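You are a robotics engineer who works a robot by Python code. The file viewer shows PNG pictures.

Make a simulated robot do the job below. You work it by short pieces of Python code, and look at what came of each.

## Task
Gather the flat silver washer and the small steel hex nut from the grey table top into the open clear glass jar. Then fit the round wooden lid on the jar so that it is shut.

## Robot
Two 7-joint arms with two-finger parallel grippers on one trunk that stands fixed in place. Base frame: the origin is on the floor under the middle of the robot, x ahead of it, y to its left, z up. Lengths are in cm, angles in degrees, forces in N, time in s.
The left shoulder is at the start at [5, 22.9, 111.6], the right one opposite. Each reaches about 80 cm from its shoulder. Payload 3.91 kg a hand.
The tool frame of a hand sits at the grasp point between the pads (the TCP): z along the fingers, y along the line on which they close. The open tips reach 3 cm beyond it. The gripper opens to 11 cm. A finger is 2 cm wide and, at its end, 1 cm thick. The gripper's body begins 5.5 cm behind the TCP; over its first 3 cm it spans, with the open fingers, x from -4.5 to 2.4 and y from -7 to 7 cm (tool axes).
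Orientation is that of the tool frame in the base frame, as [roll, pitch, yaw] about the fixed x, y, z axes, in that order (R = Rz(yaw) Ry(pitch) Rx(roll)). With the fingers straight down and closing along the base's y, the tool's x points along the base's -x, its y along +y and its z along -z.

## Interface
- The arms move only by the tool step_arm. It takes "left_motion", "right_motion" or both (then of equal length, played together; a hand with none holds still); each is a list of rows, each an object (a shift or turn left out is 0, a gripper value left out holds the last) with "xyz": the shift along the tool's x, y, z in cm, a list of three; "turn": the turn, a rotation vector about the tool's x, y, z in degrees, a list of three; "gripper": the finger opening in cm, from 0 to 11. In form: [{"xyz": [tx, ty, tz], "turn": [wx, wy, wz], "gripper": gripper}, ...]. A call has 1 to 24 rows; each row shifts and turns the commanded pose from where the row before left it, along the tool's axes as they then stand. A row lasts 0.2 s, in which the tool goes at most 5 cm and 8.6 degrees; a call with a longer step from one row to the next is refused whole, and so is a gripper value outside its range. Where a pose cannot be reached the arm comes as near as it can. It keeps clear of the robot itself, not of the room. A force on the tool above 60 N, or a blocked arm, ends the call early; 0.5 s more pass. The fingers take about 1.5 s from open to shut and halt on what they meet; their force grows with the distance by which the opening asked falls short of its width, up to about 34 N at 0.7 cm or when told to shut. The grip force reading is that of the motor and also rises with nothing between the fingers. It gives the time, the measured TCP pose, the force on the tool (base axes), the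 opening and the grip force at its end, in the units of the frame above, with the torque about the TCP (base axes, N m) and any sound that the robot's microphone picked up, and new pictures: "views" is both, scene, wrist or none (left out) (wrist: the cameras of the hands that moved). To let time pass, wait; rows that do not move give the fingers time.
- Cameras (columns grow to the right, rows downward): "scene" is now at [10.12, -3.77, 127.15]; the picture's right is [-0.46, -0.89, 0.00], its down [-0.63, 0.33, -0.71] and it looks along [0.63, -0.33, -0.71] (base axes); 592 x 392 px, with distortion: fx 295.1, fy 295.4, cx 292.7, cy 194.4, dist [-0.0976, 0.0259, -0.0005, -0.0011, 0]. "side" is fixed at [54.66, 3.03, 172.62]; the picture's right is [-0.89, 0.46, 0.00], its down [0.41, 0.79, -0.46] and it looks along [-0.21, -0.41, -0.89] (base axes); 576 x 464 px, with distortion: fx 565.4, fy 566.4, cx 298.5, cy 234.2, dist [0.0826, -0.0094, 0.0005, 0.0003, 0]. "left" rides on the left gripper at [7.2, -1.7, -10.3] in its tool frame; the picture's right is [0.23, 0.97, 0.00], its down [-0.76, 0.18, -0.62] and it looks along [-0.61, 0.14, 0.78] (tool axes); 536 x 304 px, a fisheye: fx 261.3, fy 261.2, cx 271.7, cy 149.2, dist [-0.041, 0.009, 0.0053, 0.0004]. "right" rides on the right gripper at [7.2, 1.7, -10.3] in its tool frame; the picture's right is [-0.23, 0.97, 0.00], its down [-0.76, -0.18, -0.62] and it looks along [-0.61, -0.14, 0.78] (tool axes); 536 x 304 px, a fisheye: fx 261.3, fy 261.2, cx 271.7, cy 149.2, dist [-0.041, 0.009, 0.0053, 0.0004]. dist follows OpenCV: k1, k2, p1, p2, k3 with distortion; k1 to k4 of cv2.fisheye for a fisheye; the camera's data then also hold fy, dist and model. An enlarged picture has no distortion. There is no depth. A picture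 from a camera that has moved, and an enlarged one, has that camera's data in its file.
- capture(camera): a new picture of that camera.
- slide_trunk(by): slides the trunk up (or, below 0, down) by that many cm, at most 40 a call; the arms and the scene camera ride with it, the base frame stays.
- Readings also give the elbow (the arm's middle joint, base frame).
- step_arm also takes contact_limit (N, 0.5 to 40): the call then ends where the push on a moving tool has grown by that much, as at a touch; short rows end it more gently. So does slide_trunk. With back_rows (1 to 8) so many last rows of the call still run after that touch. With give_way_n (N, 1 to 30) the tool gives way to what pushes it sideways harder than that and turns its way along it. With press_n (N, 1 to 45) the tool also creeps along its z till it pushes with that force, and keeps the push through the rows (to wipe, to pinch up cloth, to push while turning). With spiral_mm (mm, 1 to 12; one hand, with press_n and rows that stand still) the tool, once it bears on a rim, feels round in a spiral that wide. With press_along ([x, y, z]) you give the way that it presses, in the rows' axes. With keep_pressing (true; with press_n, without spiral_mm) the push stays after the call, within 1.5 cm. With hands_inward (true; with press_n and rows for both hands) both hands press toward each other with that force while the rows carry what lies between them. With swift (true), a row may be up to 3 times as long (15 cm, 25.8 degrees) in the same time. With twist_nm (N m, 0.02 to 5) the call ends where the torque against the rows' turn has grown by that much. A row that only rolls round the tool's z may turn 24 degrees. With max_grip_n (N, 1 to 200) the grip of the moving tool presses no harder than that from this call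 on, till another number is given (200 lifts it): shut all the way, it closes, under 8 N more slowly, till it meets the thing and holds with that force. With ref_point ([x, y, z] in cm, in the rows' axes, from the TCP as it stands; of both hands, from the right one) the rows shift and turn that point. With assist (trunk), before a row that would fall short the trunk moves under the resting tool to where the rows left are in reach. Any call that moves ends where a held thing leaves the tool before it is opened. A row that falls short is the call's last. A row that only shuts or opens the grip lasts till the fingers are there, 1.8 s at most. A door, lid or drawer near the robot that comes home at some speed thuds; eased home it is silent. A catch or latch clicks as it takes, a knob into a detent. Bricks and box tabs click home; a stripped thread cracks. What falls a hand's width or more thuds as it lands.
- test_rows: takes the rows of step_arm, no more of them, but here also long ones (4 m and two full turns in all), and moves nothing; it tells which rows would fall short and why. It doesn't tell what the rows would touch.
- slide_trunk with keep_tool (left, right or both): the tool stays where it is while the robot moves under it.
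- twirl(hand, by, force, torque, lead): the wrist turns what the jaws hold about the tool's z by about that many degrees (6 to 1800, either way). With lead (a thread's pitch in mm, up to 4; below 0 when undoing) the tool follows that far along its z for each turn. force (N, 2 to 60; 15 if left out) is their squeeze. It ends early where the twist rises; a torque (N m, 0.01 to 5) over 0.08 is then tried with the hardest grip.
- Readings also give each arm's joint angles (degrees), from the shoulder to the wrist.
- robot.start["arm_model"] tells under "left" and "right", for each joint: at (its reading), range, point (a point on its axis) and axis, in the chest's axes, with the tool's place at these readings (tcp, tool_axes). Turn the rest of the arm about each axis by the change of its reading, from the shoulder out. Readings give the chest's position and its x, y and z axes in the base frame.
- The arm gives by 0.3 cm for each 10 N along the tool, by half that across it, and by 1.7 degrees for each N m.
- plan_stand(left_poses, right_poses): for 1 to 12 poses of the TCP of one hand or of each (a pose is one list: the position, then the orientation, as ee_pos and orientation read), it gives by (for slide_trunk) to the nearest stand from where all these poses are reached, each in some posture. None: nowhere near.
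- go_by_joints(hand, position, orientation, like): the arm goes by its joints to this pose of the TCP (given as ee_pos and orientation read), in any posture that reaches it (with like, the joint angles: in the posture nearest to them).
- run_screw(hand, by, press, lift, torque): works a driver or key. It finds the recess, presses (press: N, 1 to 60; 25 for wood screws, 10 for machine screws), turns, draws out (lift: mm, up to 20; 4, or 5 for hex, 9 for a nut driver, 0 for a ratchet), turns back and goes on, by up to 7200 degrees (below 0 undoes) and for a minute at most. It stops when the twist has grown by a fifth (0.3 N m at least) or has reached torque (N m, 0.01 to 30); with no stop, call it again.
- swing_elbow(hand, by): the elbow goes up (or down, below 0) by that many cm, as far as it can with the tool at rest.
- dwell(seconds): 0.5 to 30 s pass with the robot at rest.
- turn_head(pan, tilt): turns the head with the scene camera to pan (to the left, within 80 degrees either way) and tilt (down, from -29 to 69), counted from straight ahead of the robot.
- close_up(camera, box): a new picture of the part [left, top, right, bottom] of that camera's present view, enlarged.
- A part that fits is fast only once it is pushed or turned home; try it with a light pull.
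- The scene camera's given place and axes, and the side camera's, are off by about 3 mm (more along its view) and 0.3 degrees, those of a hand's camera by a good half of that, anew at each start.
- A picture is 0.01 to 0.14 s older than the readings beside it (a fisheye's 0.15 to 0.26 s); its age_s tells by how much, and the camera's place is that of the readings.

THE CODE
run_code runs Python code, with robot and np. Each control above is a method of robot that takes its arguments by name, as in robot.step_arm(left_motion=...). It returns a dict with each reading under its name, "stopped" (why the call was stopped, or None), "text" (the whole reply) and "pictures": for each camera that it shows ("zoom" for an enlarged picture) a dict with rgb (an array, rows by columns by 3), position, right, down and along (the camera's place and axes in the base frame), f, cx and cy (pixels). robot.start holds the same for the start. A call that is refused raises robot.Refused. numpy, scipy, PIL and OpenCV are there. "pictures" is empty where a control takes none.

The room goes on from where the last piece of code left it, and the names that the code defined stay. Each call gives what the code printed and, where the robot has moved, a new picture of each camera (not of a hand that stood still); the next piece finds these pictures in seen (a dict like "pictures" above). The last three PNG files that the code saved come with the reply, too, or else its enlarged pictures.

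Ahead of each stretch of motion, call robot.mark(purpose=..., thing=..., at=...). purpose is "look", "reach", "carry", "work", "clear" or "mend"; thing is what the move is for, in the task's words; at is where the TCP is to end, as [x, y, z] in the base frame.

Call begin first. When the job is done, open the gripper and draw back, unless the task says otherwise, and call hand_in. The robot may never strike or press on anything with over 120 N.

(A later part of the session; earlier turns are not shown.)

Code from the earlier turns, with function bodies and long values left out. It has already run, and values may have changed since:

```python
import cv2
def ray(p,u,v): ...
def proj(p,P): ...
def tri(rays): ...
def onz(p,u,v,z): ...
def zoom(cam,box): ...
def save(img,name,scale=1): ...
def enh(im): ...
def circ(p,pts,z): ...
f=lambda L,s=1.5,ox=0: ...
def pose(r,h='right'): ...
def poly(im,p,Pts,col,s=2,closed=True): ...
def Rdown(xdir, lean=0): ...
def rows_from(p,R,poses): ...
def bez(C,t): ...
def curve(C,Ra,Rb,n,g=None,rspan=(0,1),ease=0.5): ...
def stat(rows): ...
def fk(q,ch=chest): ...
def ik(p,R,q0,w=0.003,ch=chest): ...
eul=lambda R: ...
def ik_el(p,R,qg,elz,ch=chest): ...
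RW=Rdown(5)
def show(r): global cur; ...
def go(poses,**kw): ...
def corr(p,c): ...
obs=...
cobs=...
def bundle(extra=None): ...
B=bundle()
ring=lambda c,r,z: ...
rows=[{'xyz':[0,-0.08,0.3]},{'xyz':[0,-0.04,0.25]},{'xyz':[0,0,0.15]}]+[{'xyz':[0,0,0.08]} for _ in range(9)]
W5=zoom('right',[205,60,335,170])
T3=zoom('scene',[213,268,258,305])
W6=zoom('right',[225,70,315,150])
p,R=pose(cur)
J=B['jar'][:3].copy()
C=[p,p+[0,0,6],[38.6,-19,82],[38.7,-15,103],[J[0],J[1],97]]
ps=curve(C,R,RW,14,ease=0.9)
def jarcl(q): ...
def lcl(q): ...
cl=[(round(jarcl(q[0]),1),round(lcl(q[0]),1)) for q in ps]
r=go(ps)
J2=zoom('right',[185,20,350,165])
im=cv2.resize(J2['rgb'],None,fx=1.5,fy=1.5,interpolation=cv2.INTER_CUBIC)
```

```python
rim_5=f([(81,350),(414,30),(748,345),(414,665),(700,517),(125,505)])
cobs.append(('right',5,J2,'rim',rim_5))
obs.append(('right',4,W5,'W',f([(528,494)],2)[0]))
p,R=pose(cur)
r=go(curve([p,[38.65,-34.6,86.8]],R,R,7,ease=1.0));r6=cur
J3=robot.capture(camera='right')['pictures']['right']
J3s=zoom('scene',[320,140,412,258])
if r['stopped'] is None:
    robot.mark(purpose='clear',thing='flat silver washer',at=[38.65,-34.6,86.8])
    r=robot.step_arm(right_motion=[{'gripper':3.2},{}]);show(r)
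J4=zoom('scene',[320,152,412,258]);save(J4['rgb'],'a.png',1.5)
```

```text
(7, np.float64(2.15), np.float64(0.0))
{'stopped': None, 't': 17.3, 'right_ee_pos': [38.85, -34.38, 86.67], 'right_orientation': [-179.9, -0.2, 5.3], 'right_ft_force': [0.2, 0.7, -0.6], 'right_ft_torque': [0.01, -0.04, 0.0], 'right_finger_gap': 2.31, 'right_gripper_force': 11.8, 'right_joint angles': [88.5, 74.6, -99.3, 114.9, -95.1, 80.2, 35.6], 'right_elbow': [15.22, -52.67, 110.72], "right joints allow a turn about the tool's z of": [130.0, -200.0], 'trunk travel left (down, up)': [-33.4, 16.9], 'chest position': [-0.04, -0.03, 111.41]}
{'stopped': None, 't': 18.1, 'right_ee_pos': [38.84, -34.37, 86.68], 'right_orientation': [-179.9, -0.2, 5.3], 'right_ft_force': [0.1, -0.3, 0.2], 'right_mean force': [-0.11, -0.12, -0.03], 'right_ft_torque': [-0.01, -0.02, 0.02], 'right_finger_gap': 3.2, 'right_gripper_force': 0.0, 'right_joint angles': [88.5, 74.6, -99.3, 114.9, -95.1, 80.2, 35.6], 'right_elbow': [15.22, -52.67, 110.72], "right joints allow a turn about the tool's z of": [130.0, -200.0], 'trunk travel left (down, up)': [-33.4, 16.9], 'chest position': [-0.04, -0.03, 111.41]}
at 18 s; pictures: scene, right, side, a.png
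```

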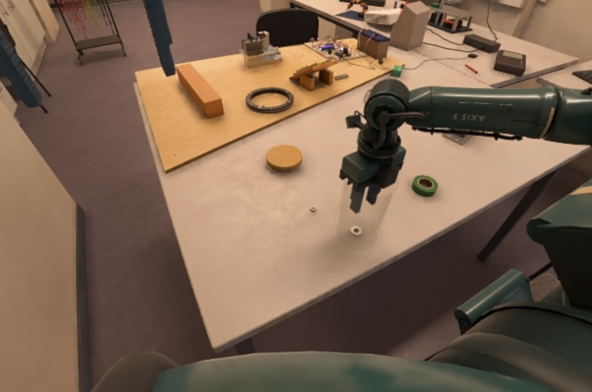

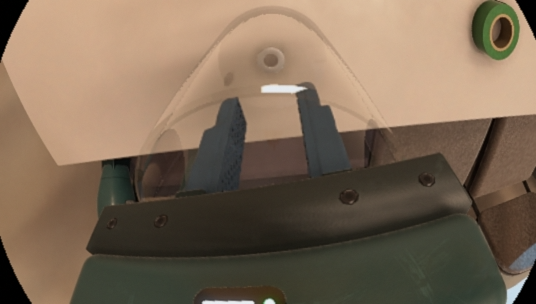

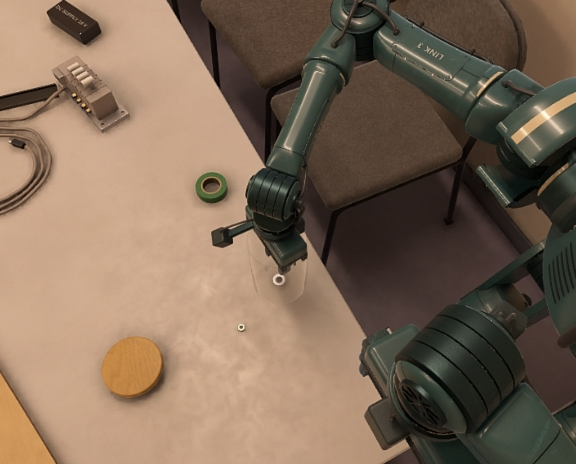

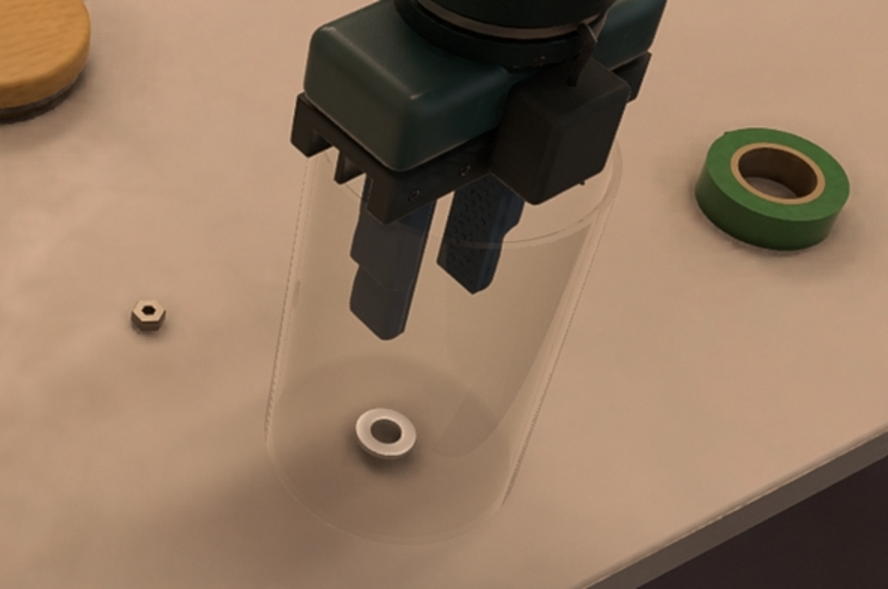

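```python
def boxpts(x,y,z,n=7):
    return np.array([[a,b,c] for a in np.linspace(*x,n) for b in np.linspace(*y,n) for c in np.linspace(*z,n)])
def handpts(g):
    h=g/2
    P_=[boxpts((-1.1,1.1),(s*h,s*(h+1)),(1,3),4) for s in(-1,1)]+[boxpts((-1.4,1.4),(s*h,s*(h+1.6)),(-5.5,1),5) for s in(-1,1)]
    P_+=[boxpts((-2.5,2.5),(-5.5,5.5),(-11,-5.5)),boxpts((-4.5,-2.4),(-2,2),(-10,-5.5)),np.array([q for z in(-11,-13,-15) for q in ring([0,0],4.6,z)])]
    return np.vstack(P_)
def clear(p,R,g):
    Q=handpts(g)@R.T+p;rr=np.linalg.norm(Q[:,:2]-J[:2],axis=1)
    return np.hypot(np.maximum(np.abs(rr-4.85)-0.15,0),np.maximum(Q[:,2]-J[2],0)).min()
B=bundle(lambda v:[(v['tz'][0]-75.05)/0.06]);J=B['jar'][:3].copy()
p,R=pose(cur)
Nt=np.r_[B['N'],79.6]+0.15*RW[:,0]
C=[p,[38.4,-34.7,100],[40,-34,104],[52.5,-27.8,104],[50.3,-28.8,92],Nt]
ps=curve(C,R,RW,18,ease=0.7)
for q in ps: print(q[0].round(1),round(clear(q[0],q[1],3.2),2))
print(min(clear(q[0],q[1],3.2) for q in curve(C,R,RW,100)[12:80]))
```

```text
chi2 101.28656659853317 197 3.0289826394156005
right [ 0.181  0.009  0.011 -0.331 -0.107 -0.229] +- [0.03  0.029 0.059 0.067 0.072 0.087]
scene [-0.22   0.135  0.224 -0.014  0.092 -0.004] +- [0.121 0.101 0.103 0.104 0.125 0.098]
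side [ 0.097  0.055  0.078 -0.328  0.053 -0.081] +- [0.207 0.222 0.182 0.132 0.121 0.098]
left [-0.062  0.014 -0.063  0.004 -0.067 -0.036] +- [0.148 0.145 0.206 0.145 0.142 0.159]
W0 [ 39.964 -15.072] +- [0.031 0.029]
W [38.445 -6.298] +- [0.033 0.032]
N [ 48.964 -29.406] +- [0.04  0.036]
tz [75.038] +- [0.039]
jar [ 38.692 -34.562  91.374   4.967] +- [0.033 0.03  0.047 0.013]
lid [ 67.878 -31.338  77.494   4.966] +- [0.08  0.065 0.089 0.02 ]
d [0.094] +- [0.02]
[ 38.8 -34.4  87.6] 1.0
[ 38.8 -34.4  89. ] 1.03
[ 38.8 -34.4  90.8] 1.03
[ 38.9 -34.4  93. ] 1.13
[ 39.3 -34.2  95.4] 1.67
[ 40.2 -33.8  97.9] 3.56
[ 42.  -32.9  99.9] 5.55
[ 44.6 -31.7 100.5] 6.09
[ 47.  -30.5  99.1] 5.43
[ 48.6 -29.7  96.7] 4.89
[ 49.4 -29.3  93.9] 5.05
[ 49.8 -29.1  91. ] 5.19
[ 49.8 -29.1  88.3] 3.48
[ 49.7 -29.1  85.9] 2.35
[ 49.5 -29.2  83.7] 2.16
[ 49.3 -29.3  81.9] 1.97
[ 49.2 -29.3  80.5] 1.82
[ 49.1 -29.4  79.6] 1.72
0.9839583855737483
at 18 s; pictures: none, as the robot has not moved
```

```python
C=[p,[38.2,-34.9,99],[39.5,-34.3,101.5],[52.5,-27.8,101.5],[50.3,-28.8,91],Nt]
ps=curve(C,R,RW,19,ease=0.8)
print([round(clear(q[0],q[1],3.2),2) for q in ps])
assert min(clear(q[0],q[1],3.2) for q in curve(C,R,RW,100)[12:])>0.9
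robot.mark(purpose='reach',thing='small steel hex nut',at=[float(Nt[0]),float(Nt[1]),78.2])
r=go(ps);r7=cur
N4=zoom('right',[220,50,320,150])
p,R=pose(cur)
im=np.clip(cv2.resize(N4['rgb'],None,fx=2,fy=2,interpolation=cv2.INTER_CUBIC)*1.4,0,255).astype(np.uint8)
poly(im,corr(N4,B['right']),ring(p,0.75,75.69),(0,255,0))
save(im,'a.png')
```

```text
[np.float64(1.01), np.float64(1.06), np.float64(1.11), np.float64(1.1), np.float64(1.61), np.float64(1.94), np.float64(3.53), np.float64(4.32), np.float64(3.94), np.float64(3.89), np.float64(4.61), np.float64(4.97), np.float64(3.98), np.float64(2.56), np.float64(2.28), np.float64(2.09), np.float64(1.92), np.float64(1.79), np.float64(1.72)]
(19, np.float64(2.74), np.float64(0.03))
{'stopped': None, 't': 22.4, 'right_ee_pos': [49.2, -29.72, 79.65], 'right_orientation': [-179.9, -0.1, 4.7], 'right_ft_force': [0.4, 0.3, 0.8], 'right_ft_torque': [0.01, 0.0, -0.01], 'right_finger_gap': 3.2, 'right_gripper_force': 0.2, 'right_joint angles': [81.1, 51.4, -100.3, 88.6, -95.4, 72.5, 33.9], 'right_elbow': [25.77, -45.81, 107.78], "right joints allow a turn about the tool's z of": [140.0, -200.0], 'trunk travel left (down, up)': [-33.4, 16.9], 'chest position': [-0.04, -0.03, 111.42]}
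at 22 s; pictures: scene, right, side, a.png
```

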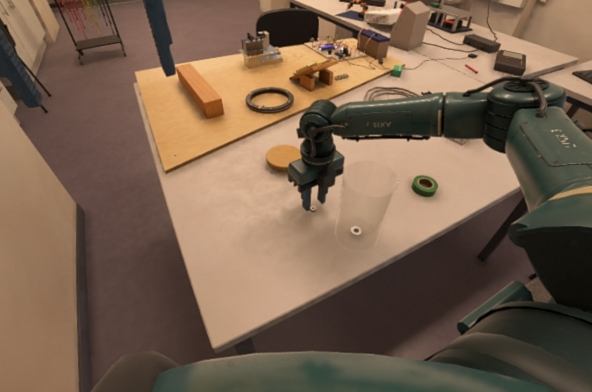

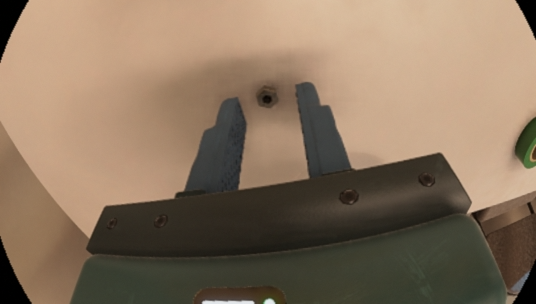

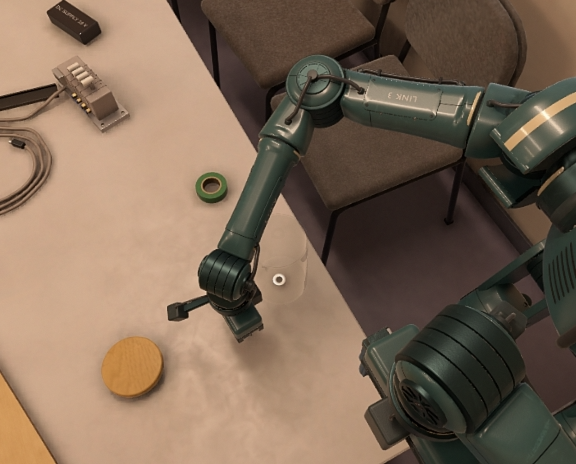

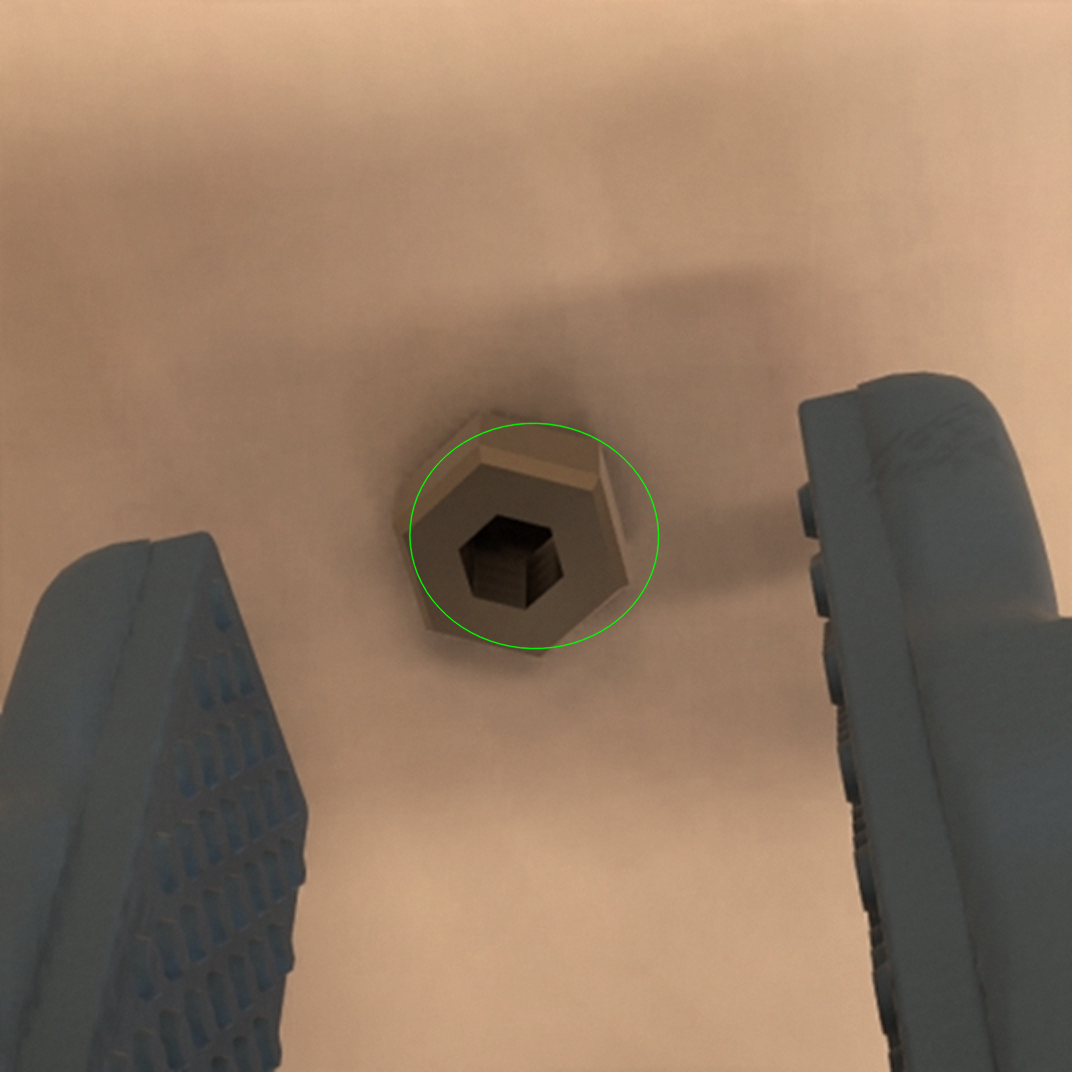

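```python
obs.append(('right',7,N4,'N',f([(512,561)],2)[0]))
print(onz(corr(N4,B['right']),*f([(512,561)],2)[0],75.69),N4['position'][2]-10.28)
rows=[{'xyz':[0,-0.06,0.45],'gripper':2.9},{'xyz':[0,-0.06,0.45],'gripper':2.6},{'xyz':[0,-0.03,0.35]},{'xyz':[0,0,0.2]}]
r=robot.step_arm(right_motion=rows,contact_limit=4);show(r)
c=robot.capture(camera='right')['pictures']['right']
save(c['rgb'],'b.png',2)
# nut still between the fingers?
u,v=proj(corr(c,B['right']),np.r_[B['N'],75.69])[0].round().astype(int)
g=c['rgb'].mean(2);print(g[v-3:v+4,u-3:u+4].min(),g[v+25:v+32,u:u+7].mean())
if g[v-3:v+4,u-3:u+4].min()<0.5*g[v+25:v+32,u:u+7].mean():
    r=robot.step_arm(right_motion=[{'gripper':0}],max_grip_n=14);show(r)
N5=zoom('right',[225,70,315,150]);save(np.clip(N5['rgb']*1.4,0,255),'a.png',1.5)
```

```text
[ 49.072 -29.567  75.69 ] 79.66
{'stopped': None, 't': 23.5, 'right_ee_pos': [49.08, -29.35, 78.22], 'right_orientation': [-179.9, -0.1, 4.7], 'right_ft_force': [0.7, -0.1, 0.6], 'right_ft_torque': [0.01, 0.02, 0.03], 'right_finger_gap': 2.59, 'right_gripper_force': 0.1, 'right_joint angles': [81.3, 50.5, -103.0, 88.0, -95.2, 70.0, 34.3], 'right_elbow': [25.73, -45.65, 107.44], "right joints allow a turn about the tool's z of": [140.0, -200.0], 'trunk travel left (down, up)': [-33.4, 16.9], 'chest position': [-0.08, -0.0, 111.02]}
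5.666666666666667 134.31292517006804
{'stopped': None, 't': 24.7, 'right_ee_pos': [49.08, -29.35, 78.22], 'right_orientation': [-179.9, -0.1, 4.7], 'right_ft_force': [0.7, -0.5, -0.2], 'right_mean force': [-0.4, -0.3, 0.1], 'right_ft_torque': [0.02, -0.02, 0.02], 'right_finger_gap': 1.37, 'right_gripper_force': 12.0, 'right_joint angles': [81.3, 50.5, -103.0, 88.0, -95.2, 70.0, 34.3], 'right_elbow': [25.73, -45.65, 107.44], "right joints allow a turn about the tool's z of": [140.0, -200.0], 'trunk travel left (down, up)': [-33.4, 16.9], 'chest position': [-0.08, -0.0, 111.02]}
at 25 s; pictures: scene, right, side, b.png, a.png
```

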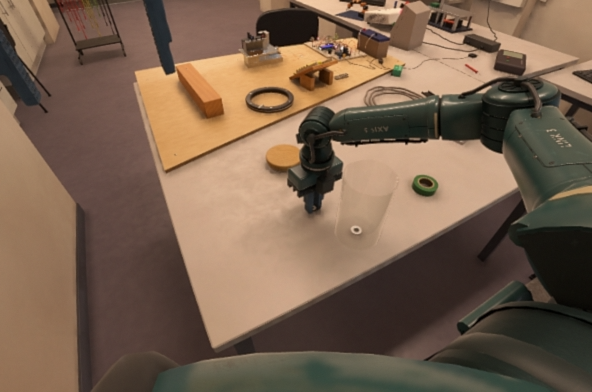

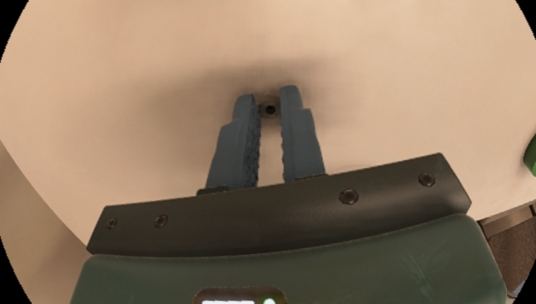

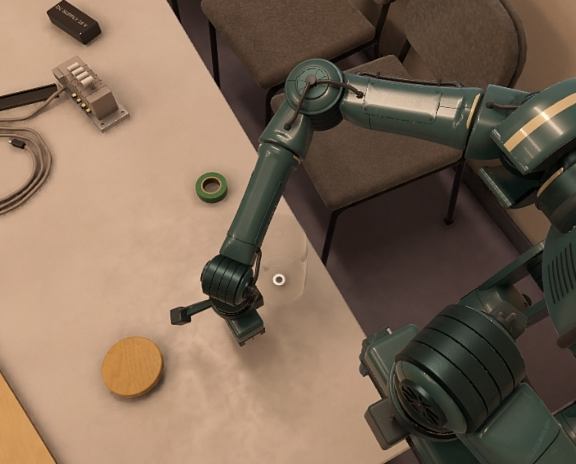

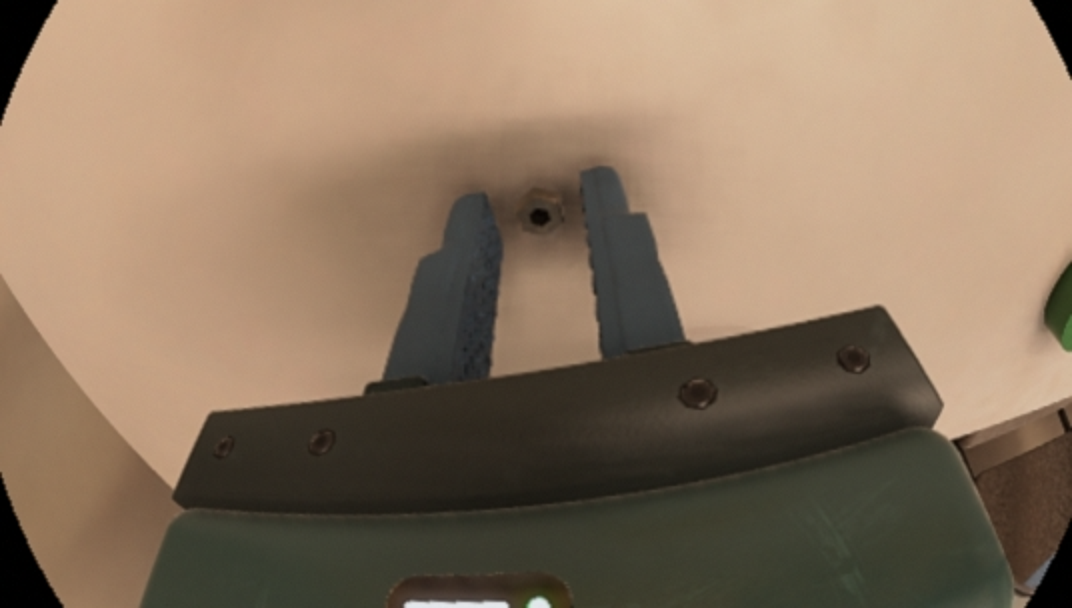

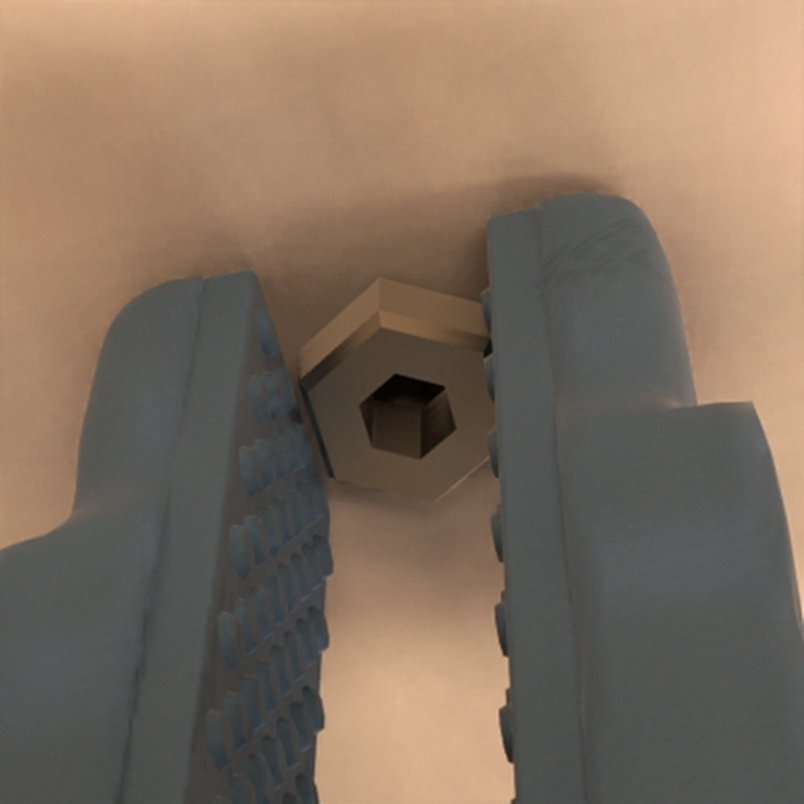

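```python
p,R=pose(cur)
C=[p,[50.3,-28.8,89],[52,-28,99.5],[41.5,-33.2,100],[J[0],J[1],96.5]]
ps=curve(C,R,RW,13,ease=0.9)
print([round(float(clear(q[0],q[1],1.4)),2) for q in ps])
assert min(clear(q[0],q[1],1.4) for q in curve(C,R,RW,100))>1.5
robot.mark(purpose='carry',thing='small steel hex nut',at=[float(J[0]),float(J[1]),86.8])
r=go(ps);r8=cur
J5=zoom('right',[182,12,354,168])
im=cv2.resize(J5['rgb'],None,fx=1.5,fy=1.5,interpolation=cv2.INTER_CUBIC)
poly(im,corr(J5,B['right']),ring(J,4.97,J[2]),(0,255,0),1.5)
save(np.hstack([im,cv2.resize(enh(J5['rgb']),None,fx=1.5,fy=1.5)]),'a.png')
```

```text
[1.76, 1.95, 2.2, 2.43, 3.29, 5.1, 4.51, 3.45, 3.62, 3.79, 3.48, 3.43, 3.42]
(13, np.float64(3.25), np.float64(0.04))
{'stopped': None, 't': 27.7, 'right_ee_pos': [38.74, -34.47, 96.44], 'right_orientation': [-179.9, 0.1, 5.1], 'right_ft_force': [-0.6, -0.8, -0.1], 'right_ft_torque': [-0.03, -0.02, -0.02], 'right_finger_gap': 1.37, 'right_gripper_force': 11.9, 'right_joint angles': [100.0, 75.2, -93.7, 115.6, -85.1, 94.4, 35.5], 'right_elbow': [14.53, -52.59, 113.25], "right joints allow a turn about the tool's z of": [130.0, -200.0], 'trunk travel left (down, up)': [-33.4, 16.9], 'chest position': [0.05, 0.06, 111.42]}
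at 28 s; pictures: scene, right, side, a.png
```

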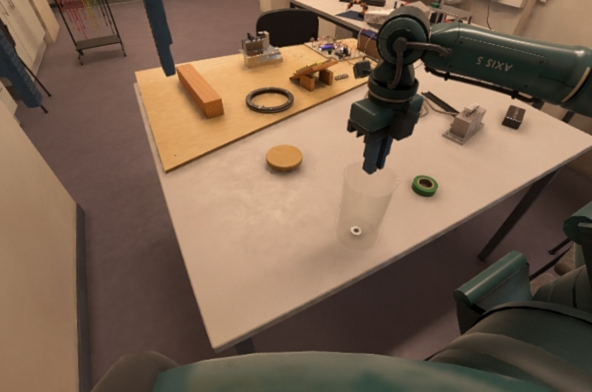

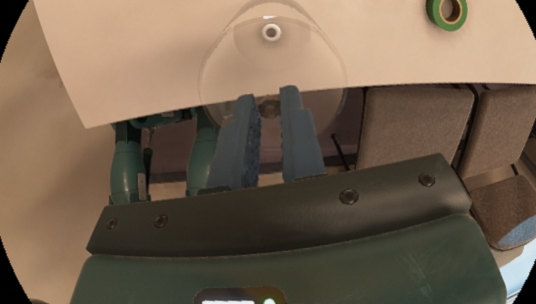

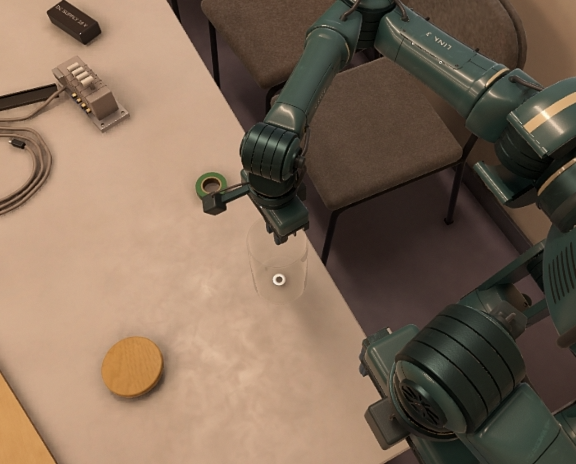

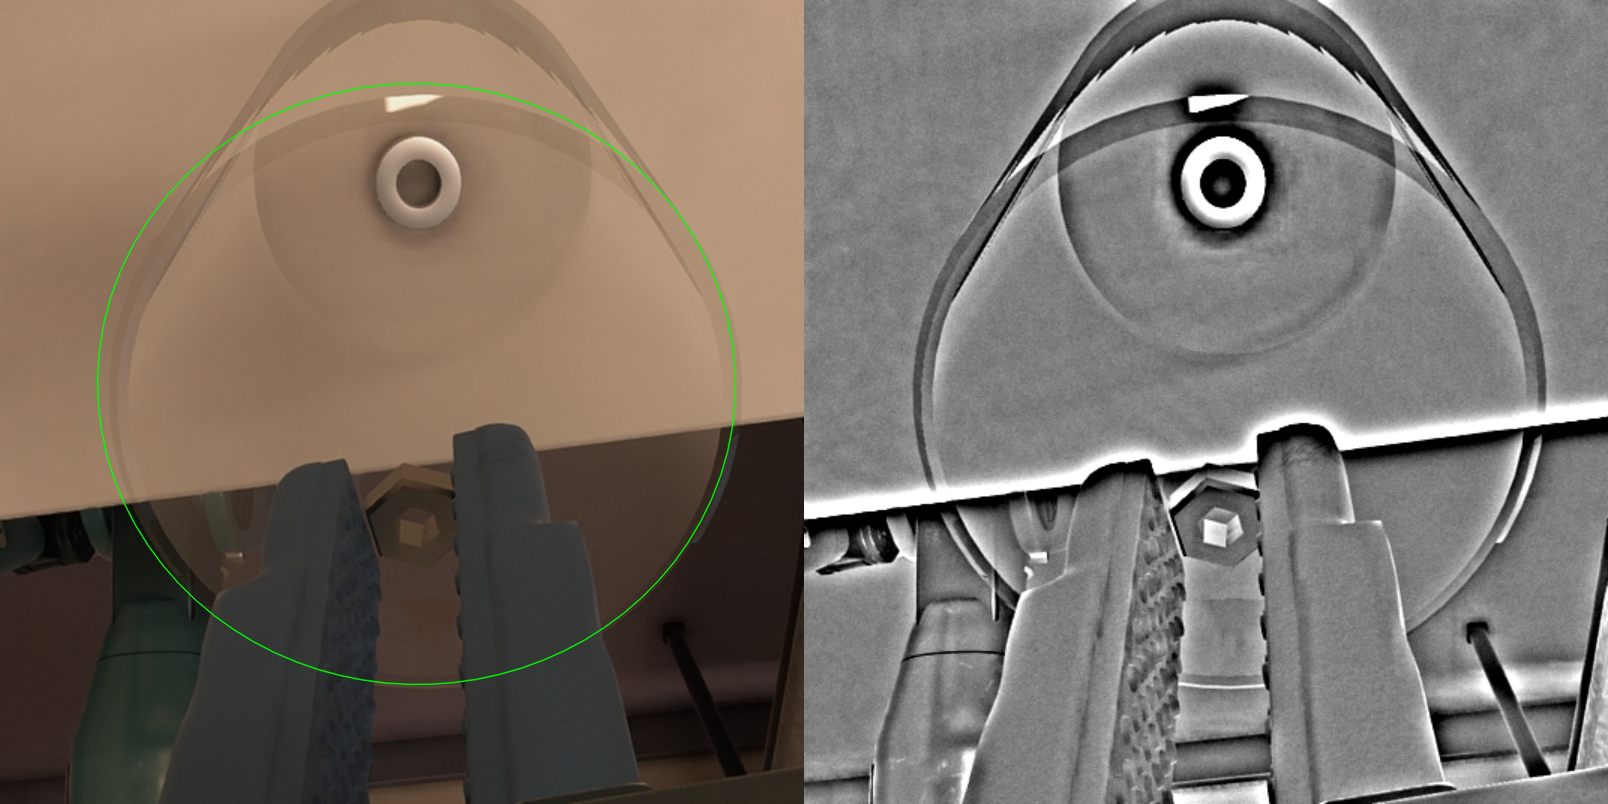

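```python
cobs.append(('right',8,J5,'rim',f([(110,390),(425,94),(742,385),(420,686),(700,542),(138,513)])))
p,R=pose(cur)
r=go(curve([p,[38.7,-34.6,86.8]],R,R,7,ease=1.0))
if r['stopped'] is None:
    robot.mark(purpose='clear',thing='small steel hex nut',at=[38.7,-34.6,86.8])
    r=robot.step_arm(right_motion=[{'gripper':2.6},{}]);show(r)
J6=zoom('scene',[320,152,412,258]);save(J6['rgb'],'a.png',1.5)
L1=zoom('scene',[260,140,310,177]);save(np.clip(L1['rgb']*1.3,0,255),'b.png',2.5)
```

```text
(7, np.float64(2.05), np.float64(0.0))
{'stopped': None, 't': 29.5, 'right_ee_pos': [38.58, -34.75, 86.8], 'right_orientation': [-179.9, 0.1, 5.1], 'right_ft_force': [0.7, -0.5, 0.8], 'right_ft_torque': [0.02, 0.03, -0.03], 'right_finger_gap': 1.37, 'right_gripper_force': 11.8, 'right_joint angles': [88.4, 75.2, -98.8, 115.2, -94.8, 80.9, 35.3], 'right_elbow': [15.07, -52.19, 110.8], "right joints allow a turn about the tool's z of": [130.0, -200.0], 'trunk travel left (down, up)': [-33.4, 16.9], 'chest position': [0.06, 0.07, 111.42]}
{'stopped': None, 't': 30.3, 'right_ee_pos': [38.58, -34.75, 86.79], 'right_orientation': [-179.9, 0.1, 5.1], 'right_ft_force': [1.0, -0.1, 1.0], 'right_mean force': [-0.19, 0.05, -0.01], 'right_ft_torque': [-0.02, 0.0, 0.01], 'right_finger_gap': 2.56, 'right_gripper_force': 0.1, 'right_joint angles': [88.3, 75.2, -98.8, 115.2, -94.8, 80.9, 35.3], 'right_elbow': [15.07, -52.19, 110.8], "right joints allow a turn about the tool's z of": [130.0, -200.0], 'trunk travel left (down, up)': [-33.4, 16.9], 'chest position': [0.06, 0.07, 111.42]}
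at 30 s; pictures: scene, right, side, a.png, b.png
```

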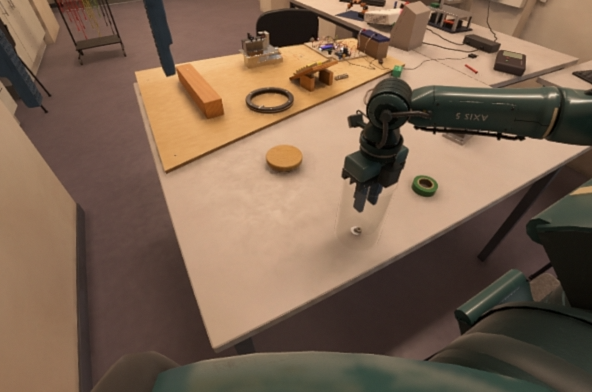

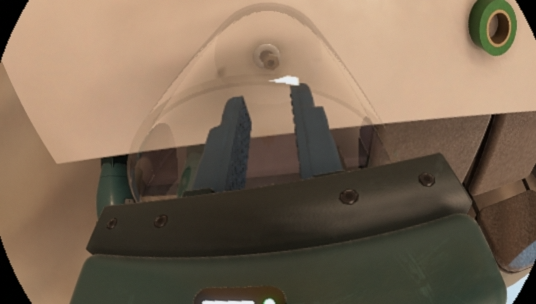

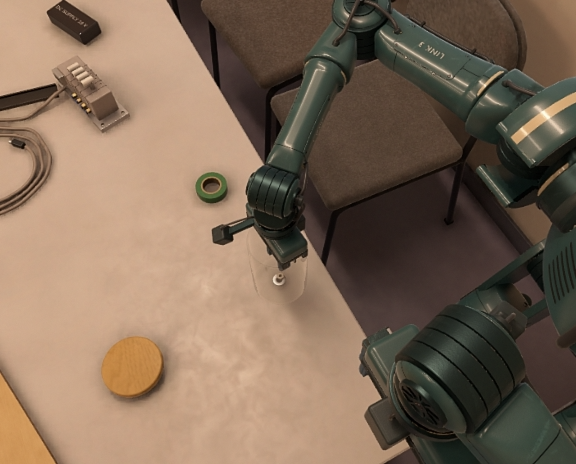

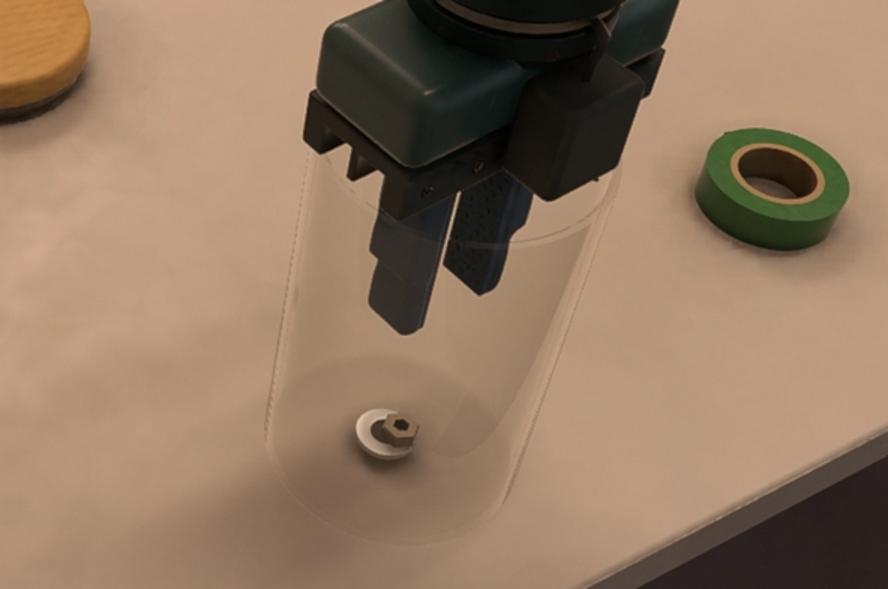

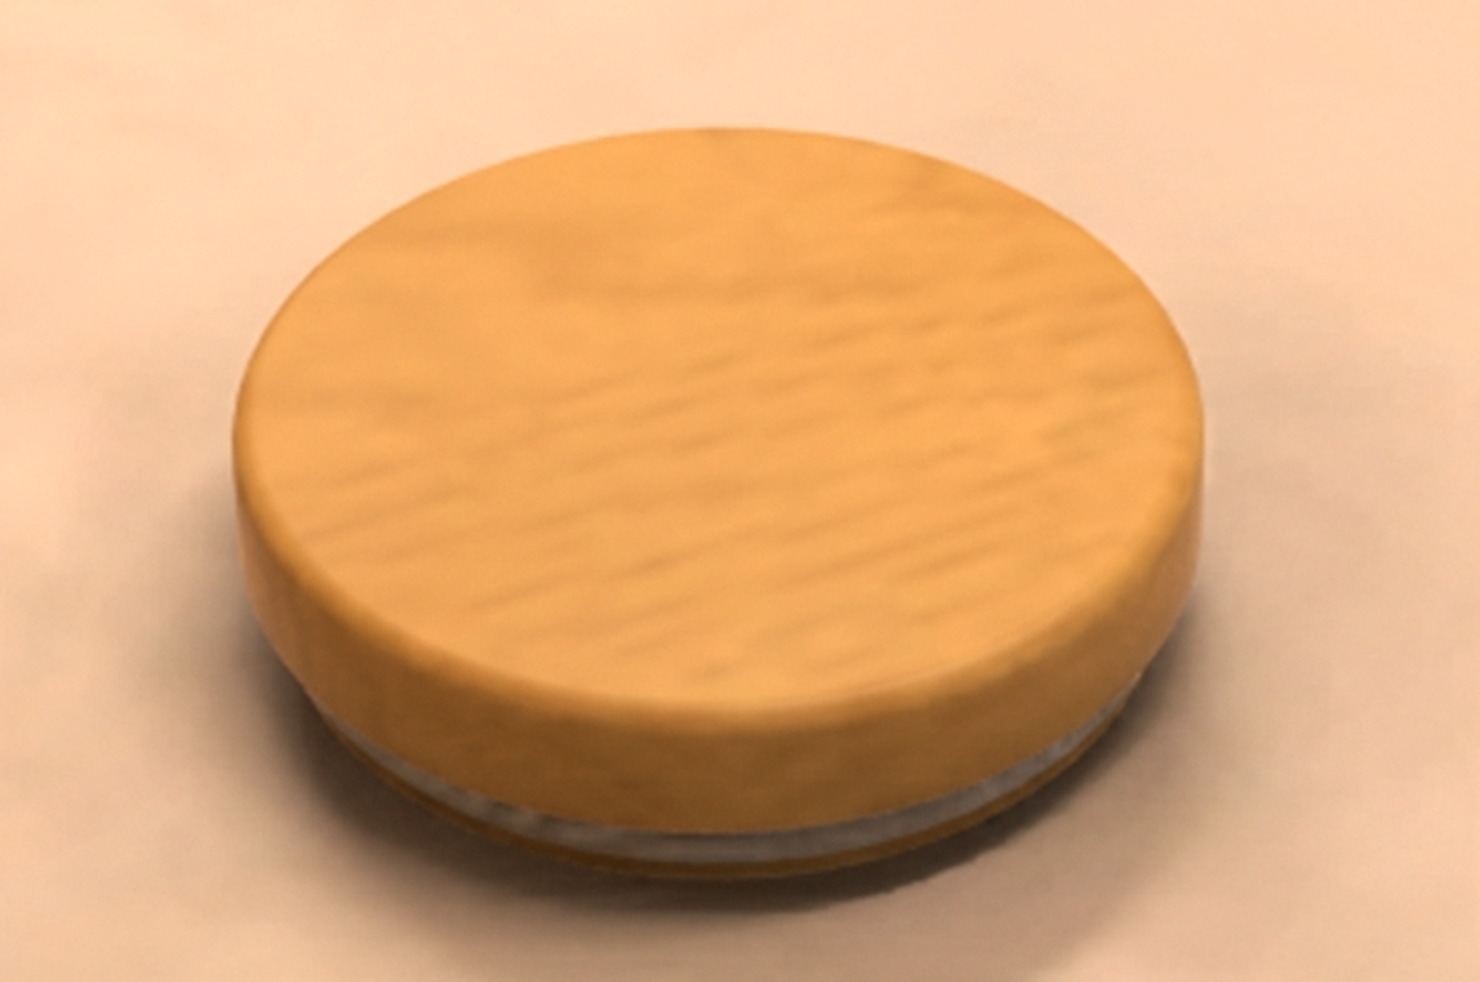

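```python
L=B['lid'][:3].copy();print(L)
RL=Rdown(0,17)
tip=np.r_[L[:2]+[0.25,0],76.5];G=tip-3*RL[:,2];print(G)
p,R=pose(cur)
H=G+[0,0,2.6]
C=[p,[38.0,-34.7,99],[38,-34.7,102],[58,-32.5,99],G+[0,0,13],H]
ps=curve(C,R,RL,19,rspan=(0.2,0.85),ease=0.9)
gs=[2.6]*6+list(np.linspace(2.6,11,9)[1:])+[11]*5
ps=[(q[0],q[1],g) for q,g in zip(ps,gs)]
for q in ps: print(q[0].round(1),round(q[2],1),round(clear(*q),2))
print(stat(rows_from(p,R,ps)))
print(robot.test_rows(right_motion=rows_from(p,R,ps+[(G,RL),(G+[-8,0,20],RL),([38,-34.6,98],RL),([38,-34.6,94],RL)]))['text'])
```

```text
[ 67.878 -31.338  77.494]
[ 67.251 -31.338  79.369]
[ 38.6 -34.7  87.4] 2.6 1.25
[ 38.5 -34.7  88.6] 2.6 1.24
[ 38.5 -34.7  90.3] 2.6 1.24
[ 38.6 -34.7  92.5] 2.6 1.31
[ 39.2 -34.6  95. ] 2.6 1.97
[ 41.  -34.4  97.3] 2.6 2.96
[ 43.9 -34.   98.3] 3.6 3.87
[ 47.3 -33.7  98.3] 4.7 4.94
[ 50.7 -33.3  97.8] 5.8 7.33
[ 54.  -32.9  96.8] 6.8 10.24
[ 57.2 -32.5  95.4] 7.8 11.87
[ 60.1 -32.2  93.8] 8.9 12.84
[ 62.7 -31.9  91.8] 10.0 14.06
[ 64.6 -31.7  89.7] 11.0 15.18
[ 66.  -31.5  87.5] 11 15.74
[ 66.8 -31.4  85.4] 11 15.96
[ 67.1 -31.4  83.7] 11 15.82
[ 67.2 -31.3  82.5] 11 15.55
[ 67.3 -31.3  82. ] 11 15.42
(19, np.float64(3.51), np.float64(2.09))
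every row is in reach
at 30 s; pictures: scene, side
```

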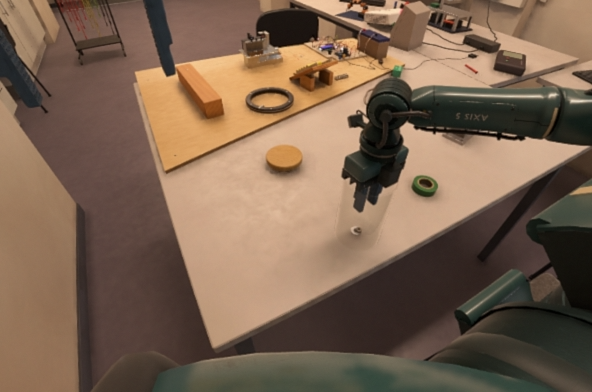

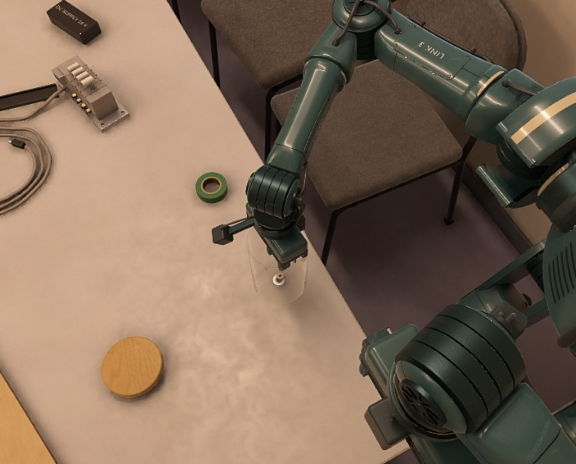

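```python
robot.mark(purpose='reach',thing='round wooden lid',at=[float(v) for v in G])
r=go(ps);r9=cur
L2=zoom('right',[150,10,400,190])
im=np.clip(cv2.resize(L2['rgb'],None,fx=2,fy=2,interpolation=cv2.INTER_CUBIC)*1.2,0,255).astype(np.uint8)
poly(im,corr(L2,B['right']),ring(L,4.97,L[2]-0.05),(0,255,0));poly(im,corr(L2,B['right']),ring(L,4.97,76.05),(0,0,255))
save(im,'a.png')
L3=zoom('scene',[254,130,316,180]);save(np.clip(L3['rgb']*1.3,0,255),'b.png',2)
```

```text
(19, np.float64(3.51), np.float64(2.09))
{'stopped': None, 't': 34.4, 'right_ee_pos': [67.4, -31.37, 82.09], 'right_orientation': [179.7, -16.9, 0.1], 'right_ft_force': [0.8, -0.8, 0.3], 'right_ft_torque': [-0.01, 0.0, 0.01], 'right_finger_gap': 10.98, 'right_gripper_force': 0.1, 'right_joint angles': [80.1, 28.2, -93.4, 40.6, -93.9, 61.8, 14.0], 'right_elbow': [32.93, -35.81, 106.44], "right joints allow a turn about the tool's z of": [150.0, -180.0], 'trunk travel left (down, up)': [-33.4, 16.9], 'chest position': [0.07, 0.07, 111.38]}
at 34 s; pictures: scene, right, side, a.png, b.png
```

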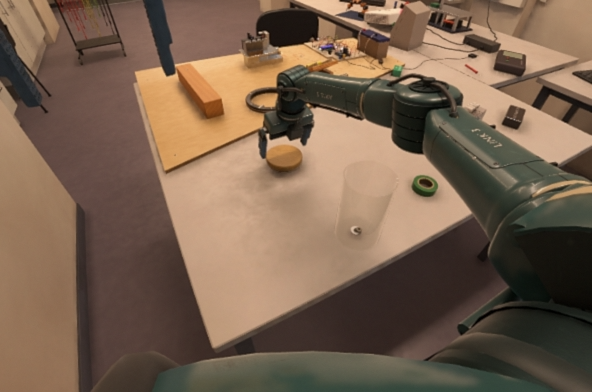

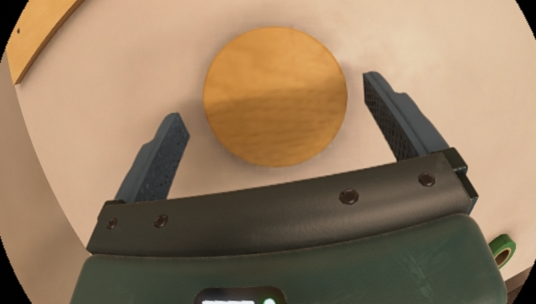

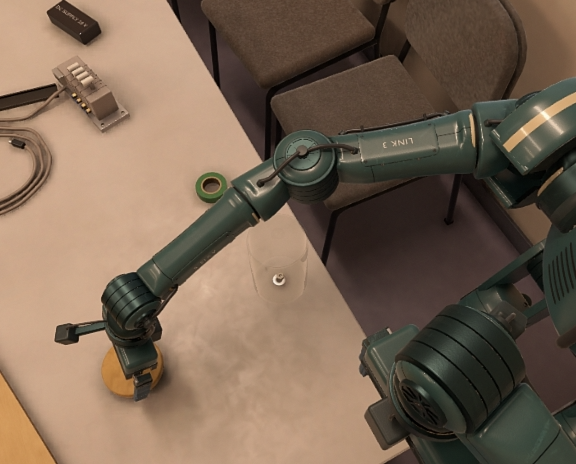

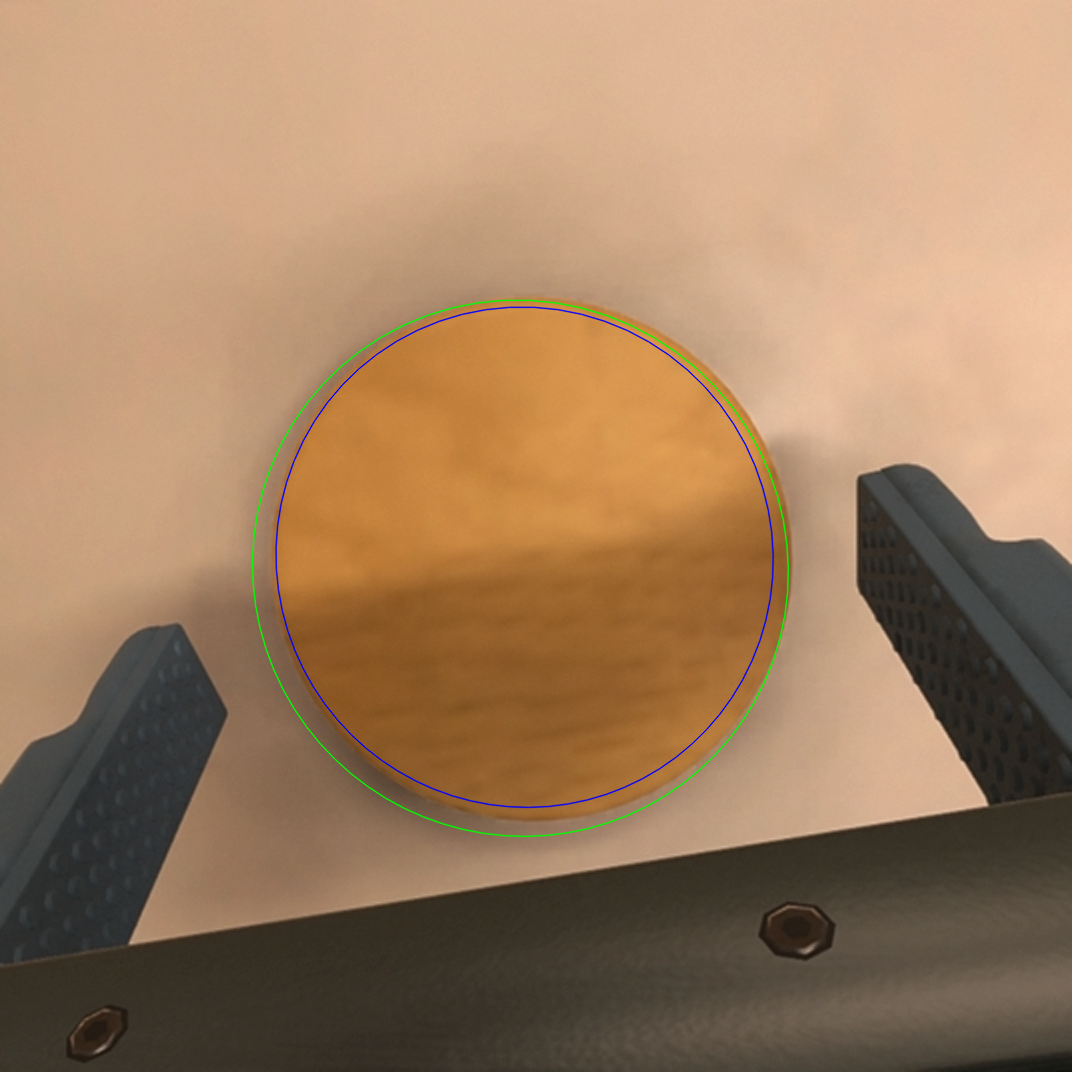

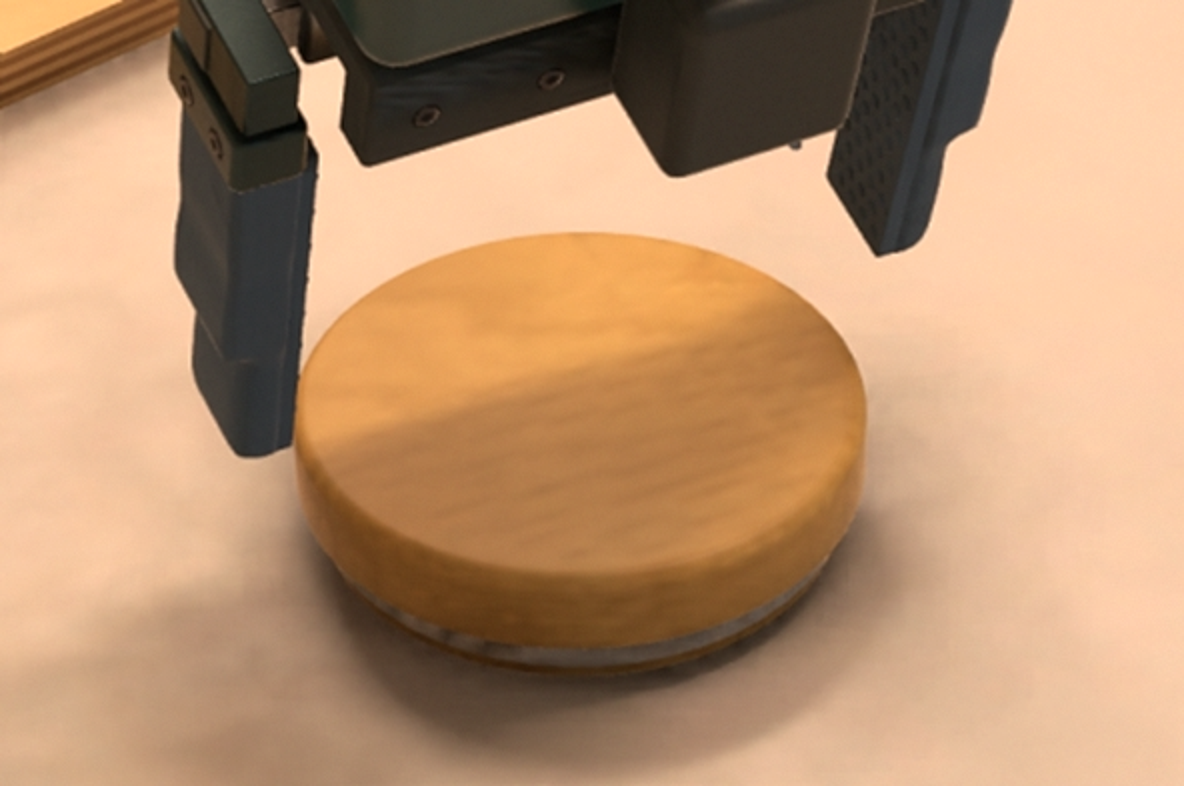

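```python
def lid_edge(pic,thr=None):
    im=pic['rgb'].astype(float);s=(im[...,0]-im[...,2])/(im[...,0]+5);s=cv2.GaussianBlur(s,(0,0),1)
    m=((s>(thr or 0.5))&(im[...,0]>60)).astype(np.uint8)
    cs,_=cv2.findContours(m,cv2.RETR_EXTERNAL,cv2.CHAIN_APPROX_NONE);return max(cs,key=cv2.contourArea)[:,0].astype(float)
e=lid_edge(L2)
for z in (76.8,77,77.3,77.5): print(z,circ(corr(L2,B['right']),e[::8],z))
p,R=pose(cur);print(R.T@(L2['position']-p),p)
cs=corr(L3,B['scene'])
for sx,sy,uv in ((1,1,(827,176)),(-1,1,(879,256)),(-1,-1,(293,446))):
    X=p+R@[sx,sy*5.58,3];print(X,onz(cs,*f([uv],2)[0],X[2]))
for z in (77.2,77.4): print(circ(cs,f([(295,415),(585,232),(867,405),(583,580)],2),z))
lw=f([(583,648),(380,600),(780,602),(480,637),(690,636)],2)
for z in (75.9,76.05):print('under',circ(cs,lw,z))
print('plug',circ(cs,f([(583,675),(400,627),(770,626),(490,664),(680,664)],2),75.04))
```

```text
76.8 [ 67.907 -31.513   4.977   0.012]
77 [ 67.945 -31.533   4.919   0.012]
77.3 [ 68.002 -31.563   4.833   0.012]
77.5 [ 68.041 -31.583   4.775   0.011]
[  7.137   1.751 -10.281] [ 67.4  -31.37  82.09]
[ 69.23  -36.962  79.538] [ 69.183 -36.879  79.538]
[ 67.317 -36.966  78.957] [ 67.382 -36.938  78.957]
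[ 67.314 -25.806  78.901] [ 67.312 -25.734  78.901]
[ 68.231 -31.519   4.957   0.028]
[ 67.997 -31.406   4.937   0.028]
under [ 68.371 -31.667   5.343   0.007]
under [ 68.199 -31.584   5.327   0.007]
plug [ 67.983 -31.484   4.619   0.007]
at 34 s; pictures: none, as the robot has not moved
```

```python
def shift(d,fr,**kw):
    p,R=pose(cur);d=R.T@np.array(d,float)
    rows=[{'xyz':[float(v) for v in d*k]} for k in fr]
    r=robot.step_arm(right_motion=rows,**kw);show(r);return r
p,R=pose(cur)
rows=[{'xyz':[float(v) for v in R.T@np.array(d)]} for d in ([-.02,-.07,-.45],[-.02,-.06,-.48],[0,-.02,-.48],[0,0,-.48],[0,0,-.48],[0,0,-.33])]
r=robot.step_arm(right_motion=rows,contact_limit=5);show(r);r10=cur
L4=zoom('right',[165,20,380,190])
save(np.clip(L4['rgb']*1.2,0,255),'a.png',2)
L5=zoom('scene',[256,135,314,178]);save(np.clip(L5['rgb']*1.3,0,255),'b.png',2.5)
L6=zoom('side',[98,345,178,415]);save(np.clip(L6['rgb']*1.3,0,255),'c.png',2)
e=lid_edge(L4)
for z in (77,77.2,77.4): print(z,circ(corr(L4,B['right']),e[::8],z))
p,R=pose(cur);print(R.T@(L4['position']-p),p+3*R[:,2])
```

```text
{'stopped': None, 't': 36.0, 'right_ee_pos': [67.47, -31.51, 79.43], 'right_orientation': [179.7, -17.0, 0.1], 'right_ft_force': [-0.7, 0.3, 0.5], 'right_ft_torque': [0.0, -0.01, 0.01], 'right_finger_gap': 10.98, 'right_gripper_force': 0.1, 'right_joint angles': [77.4, 26.5, -93.1, 36.8, -93.6, 59.2, 11.9], 'right_elbow': [32.94, -34.98, 105.29], "right joints allow a turn about the tool's z of": [160.0, -180.0], 'trunk travel left (down, up)': [-33.4, 16.9], 'chest position': [0.06, 0.06, 111.38]}
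77 [ 67.975 -31.49    5.013   0.079]
77.2 [ 68.021 -31.516   4.943   0.078]
77.4 [ 68.067 -31.542   4.873   0.076]
[  7.187   1.751 -10.342] [ 68.347 -31.524  76.561]
at 36 s; pictures: scene, right, side, a.png, b.png, c.png
```

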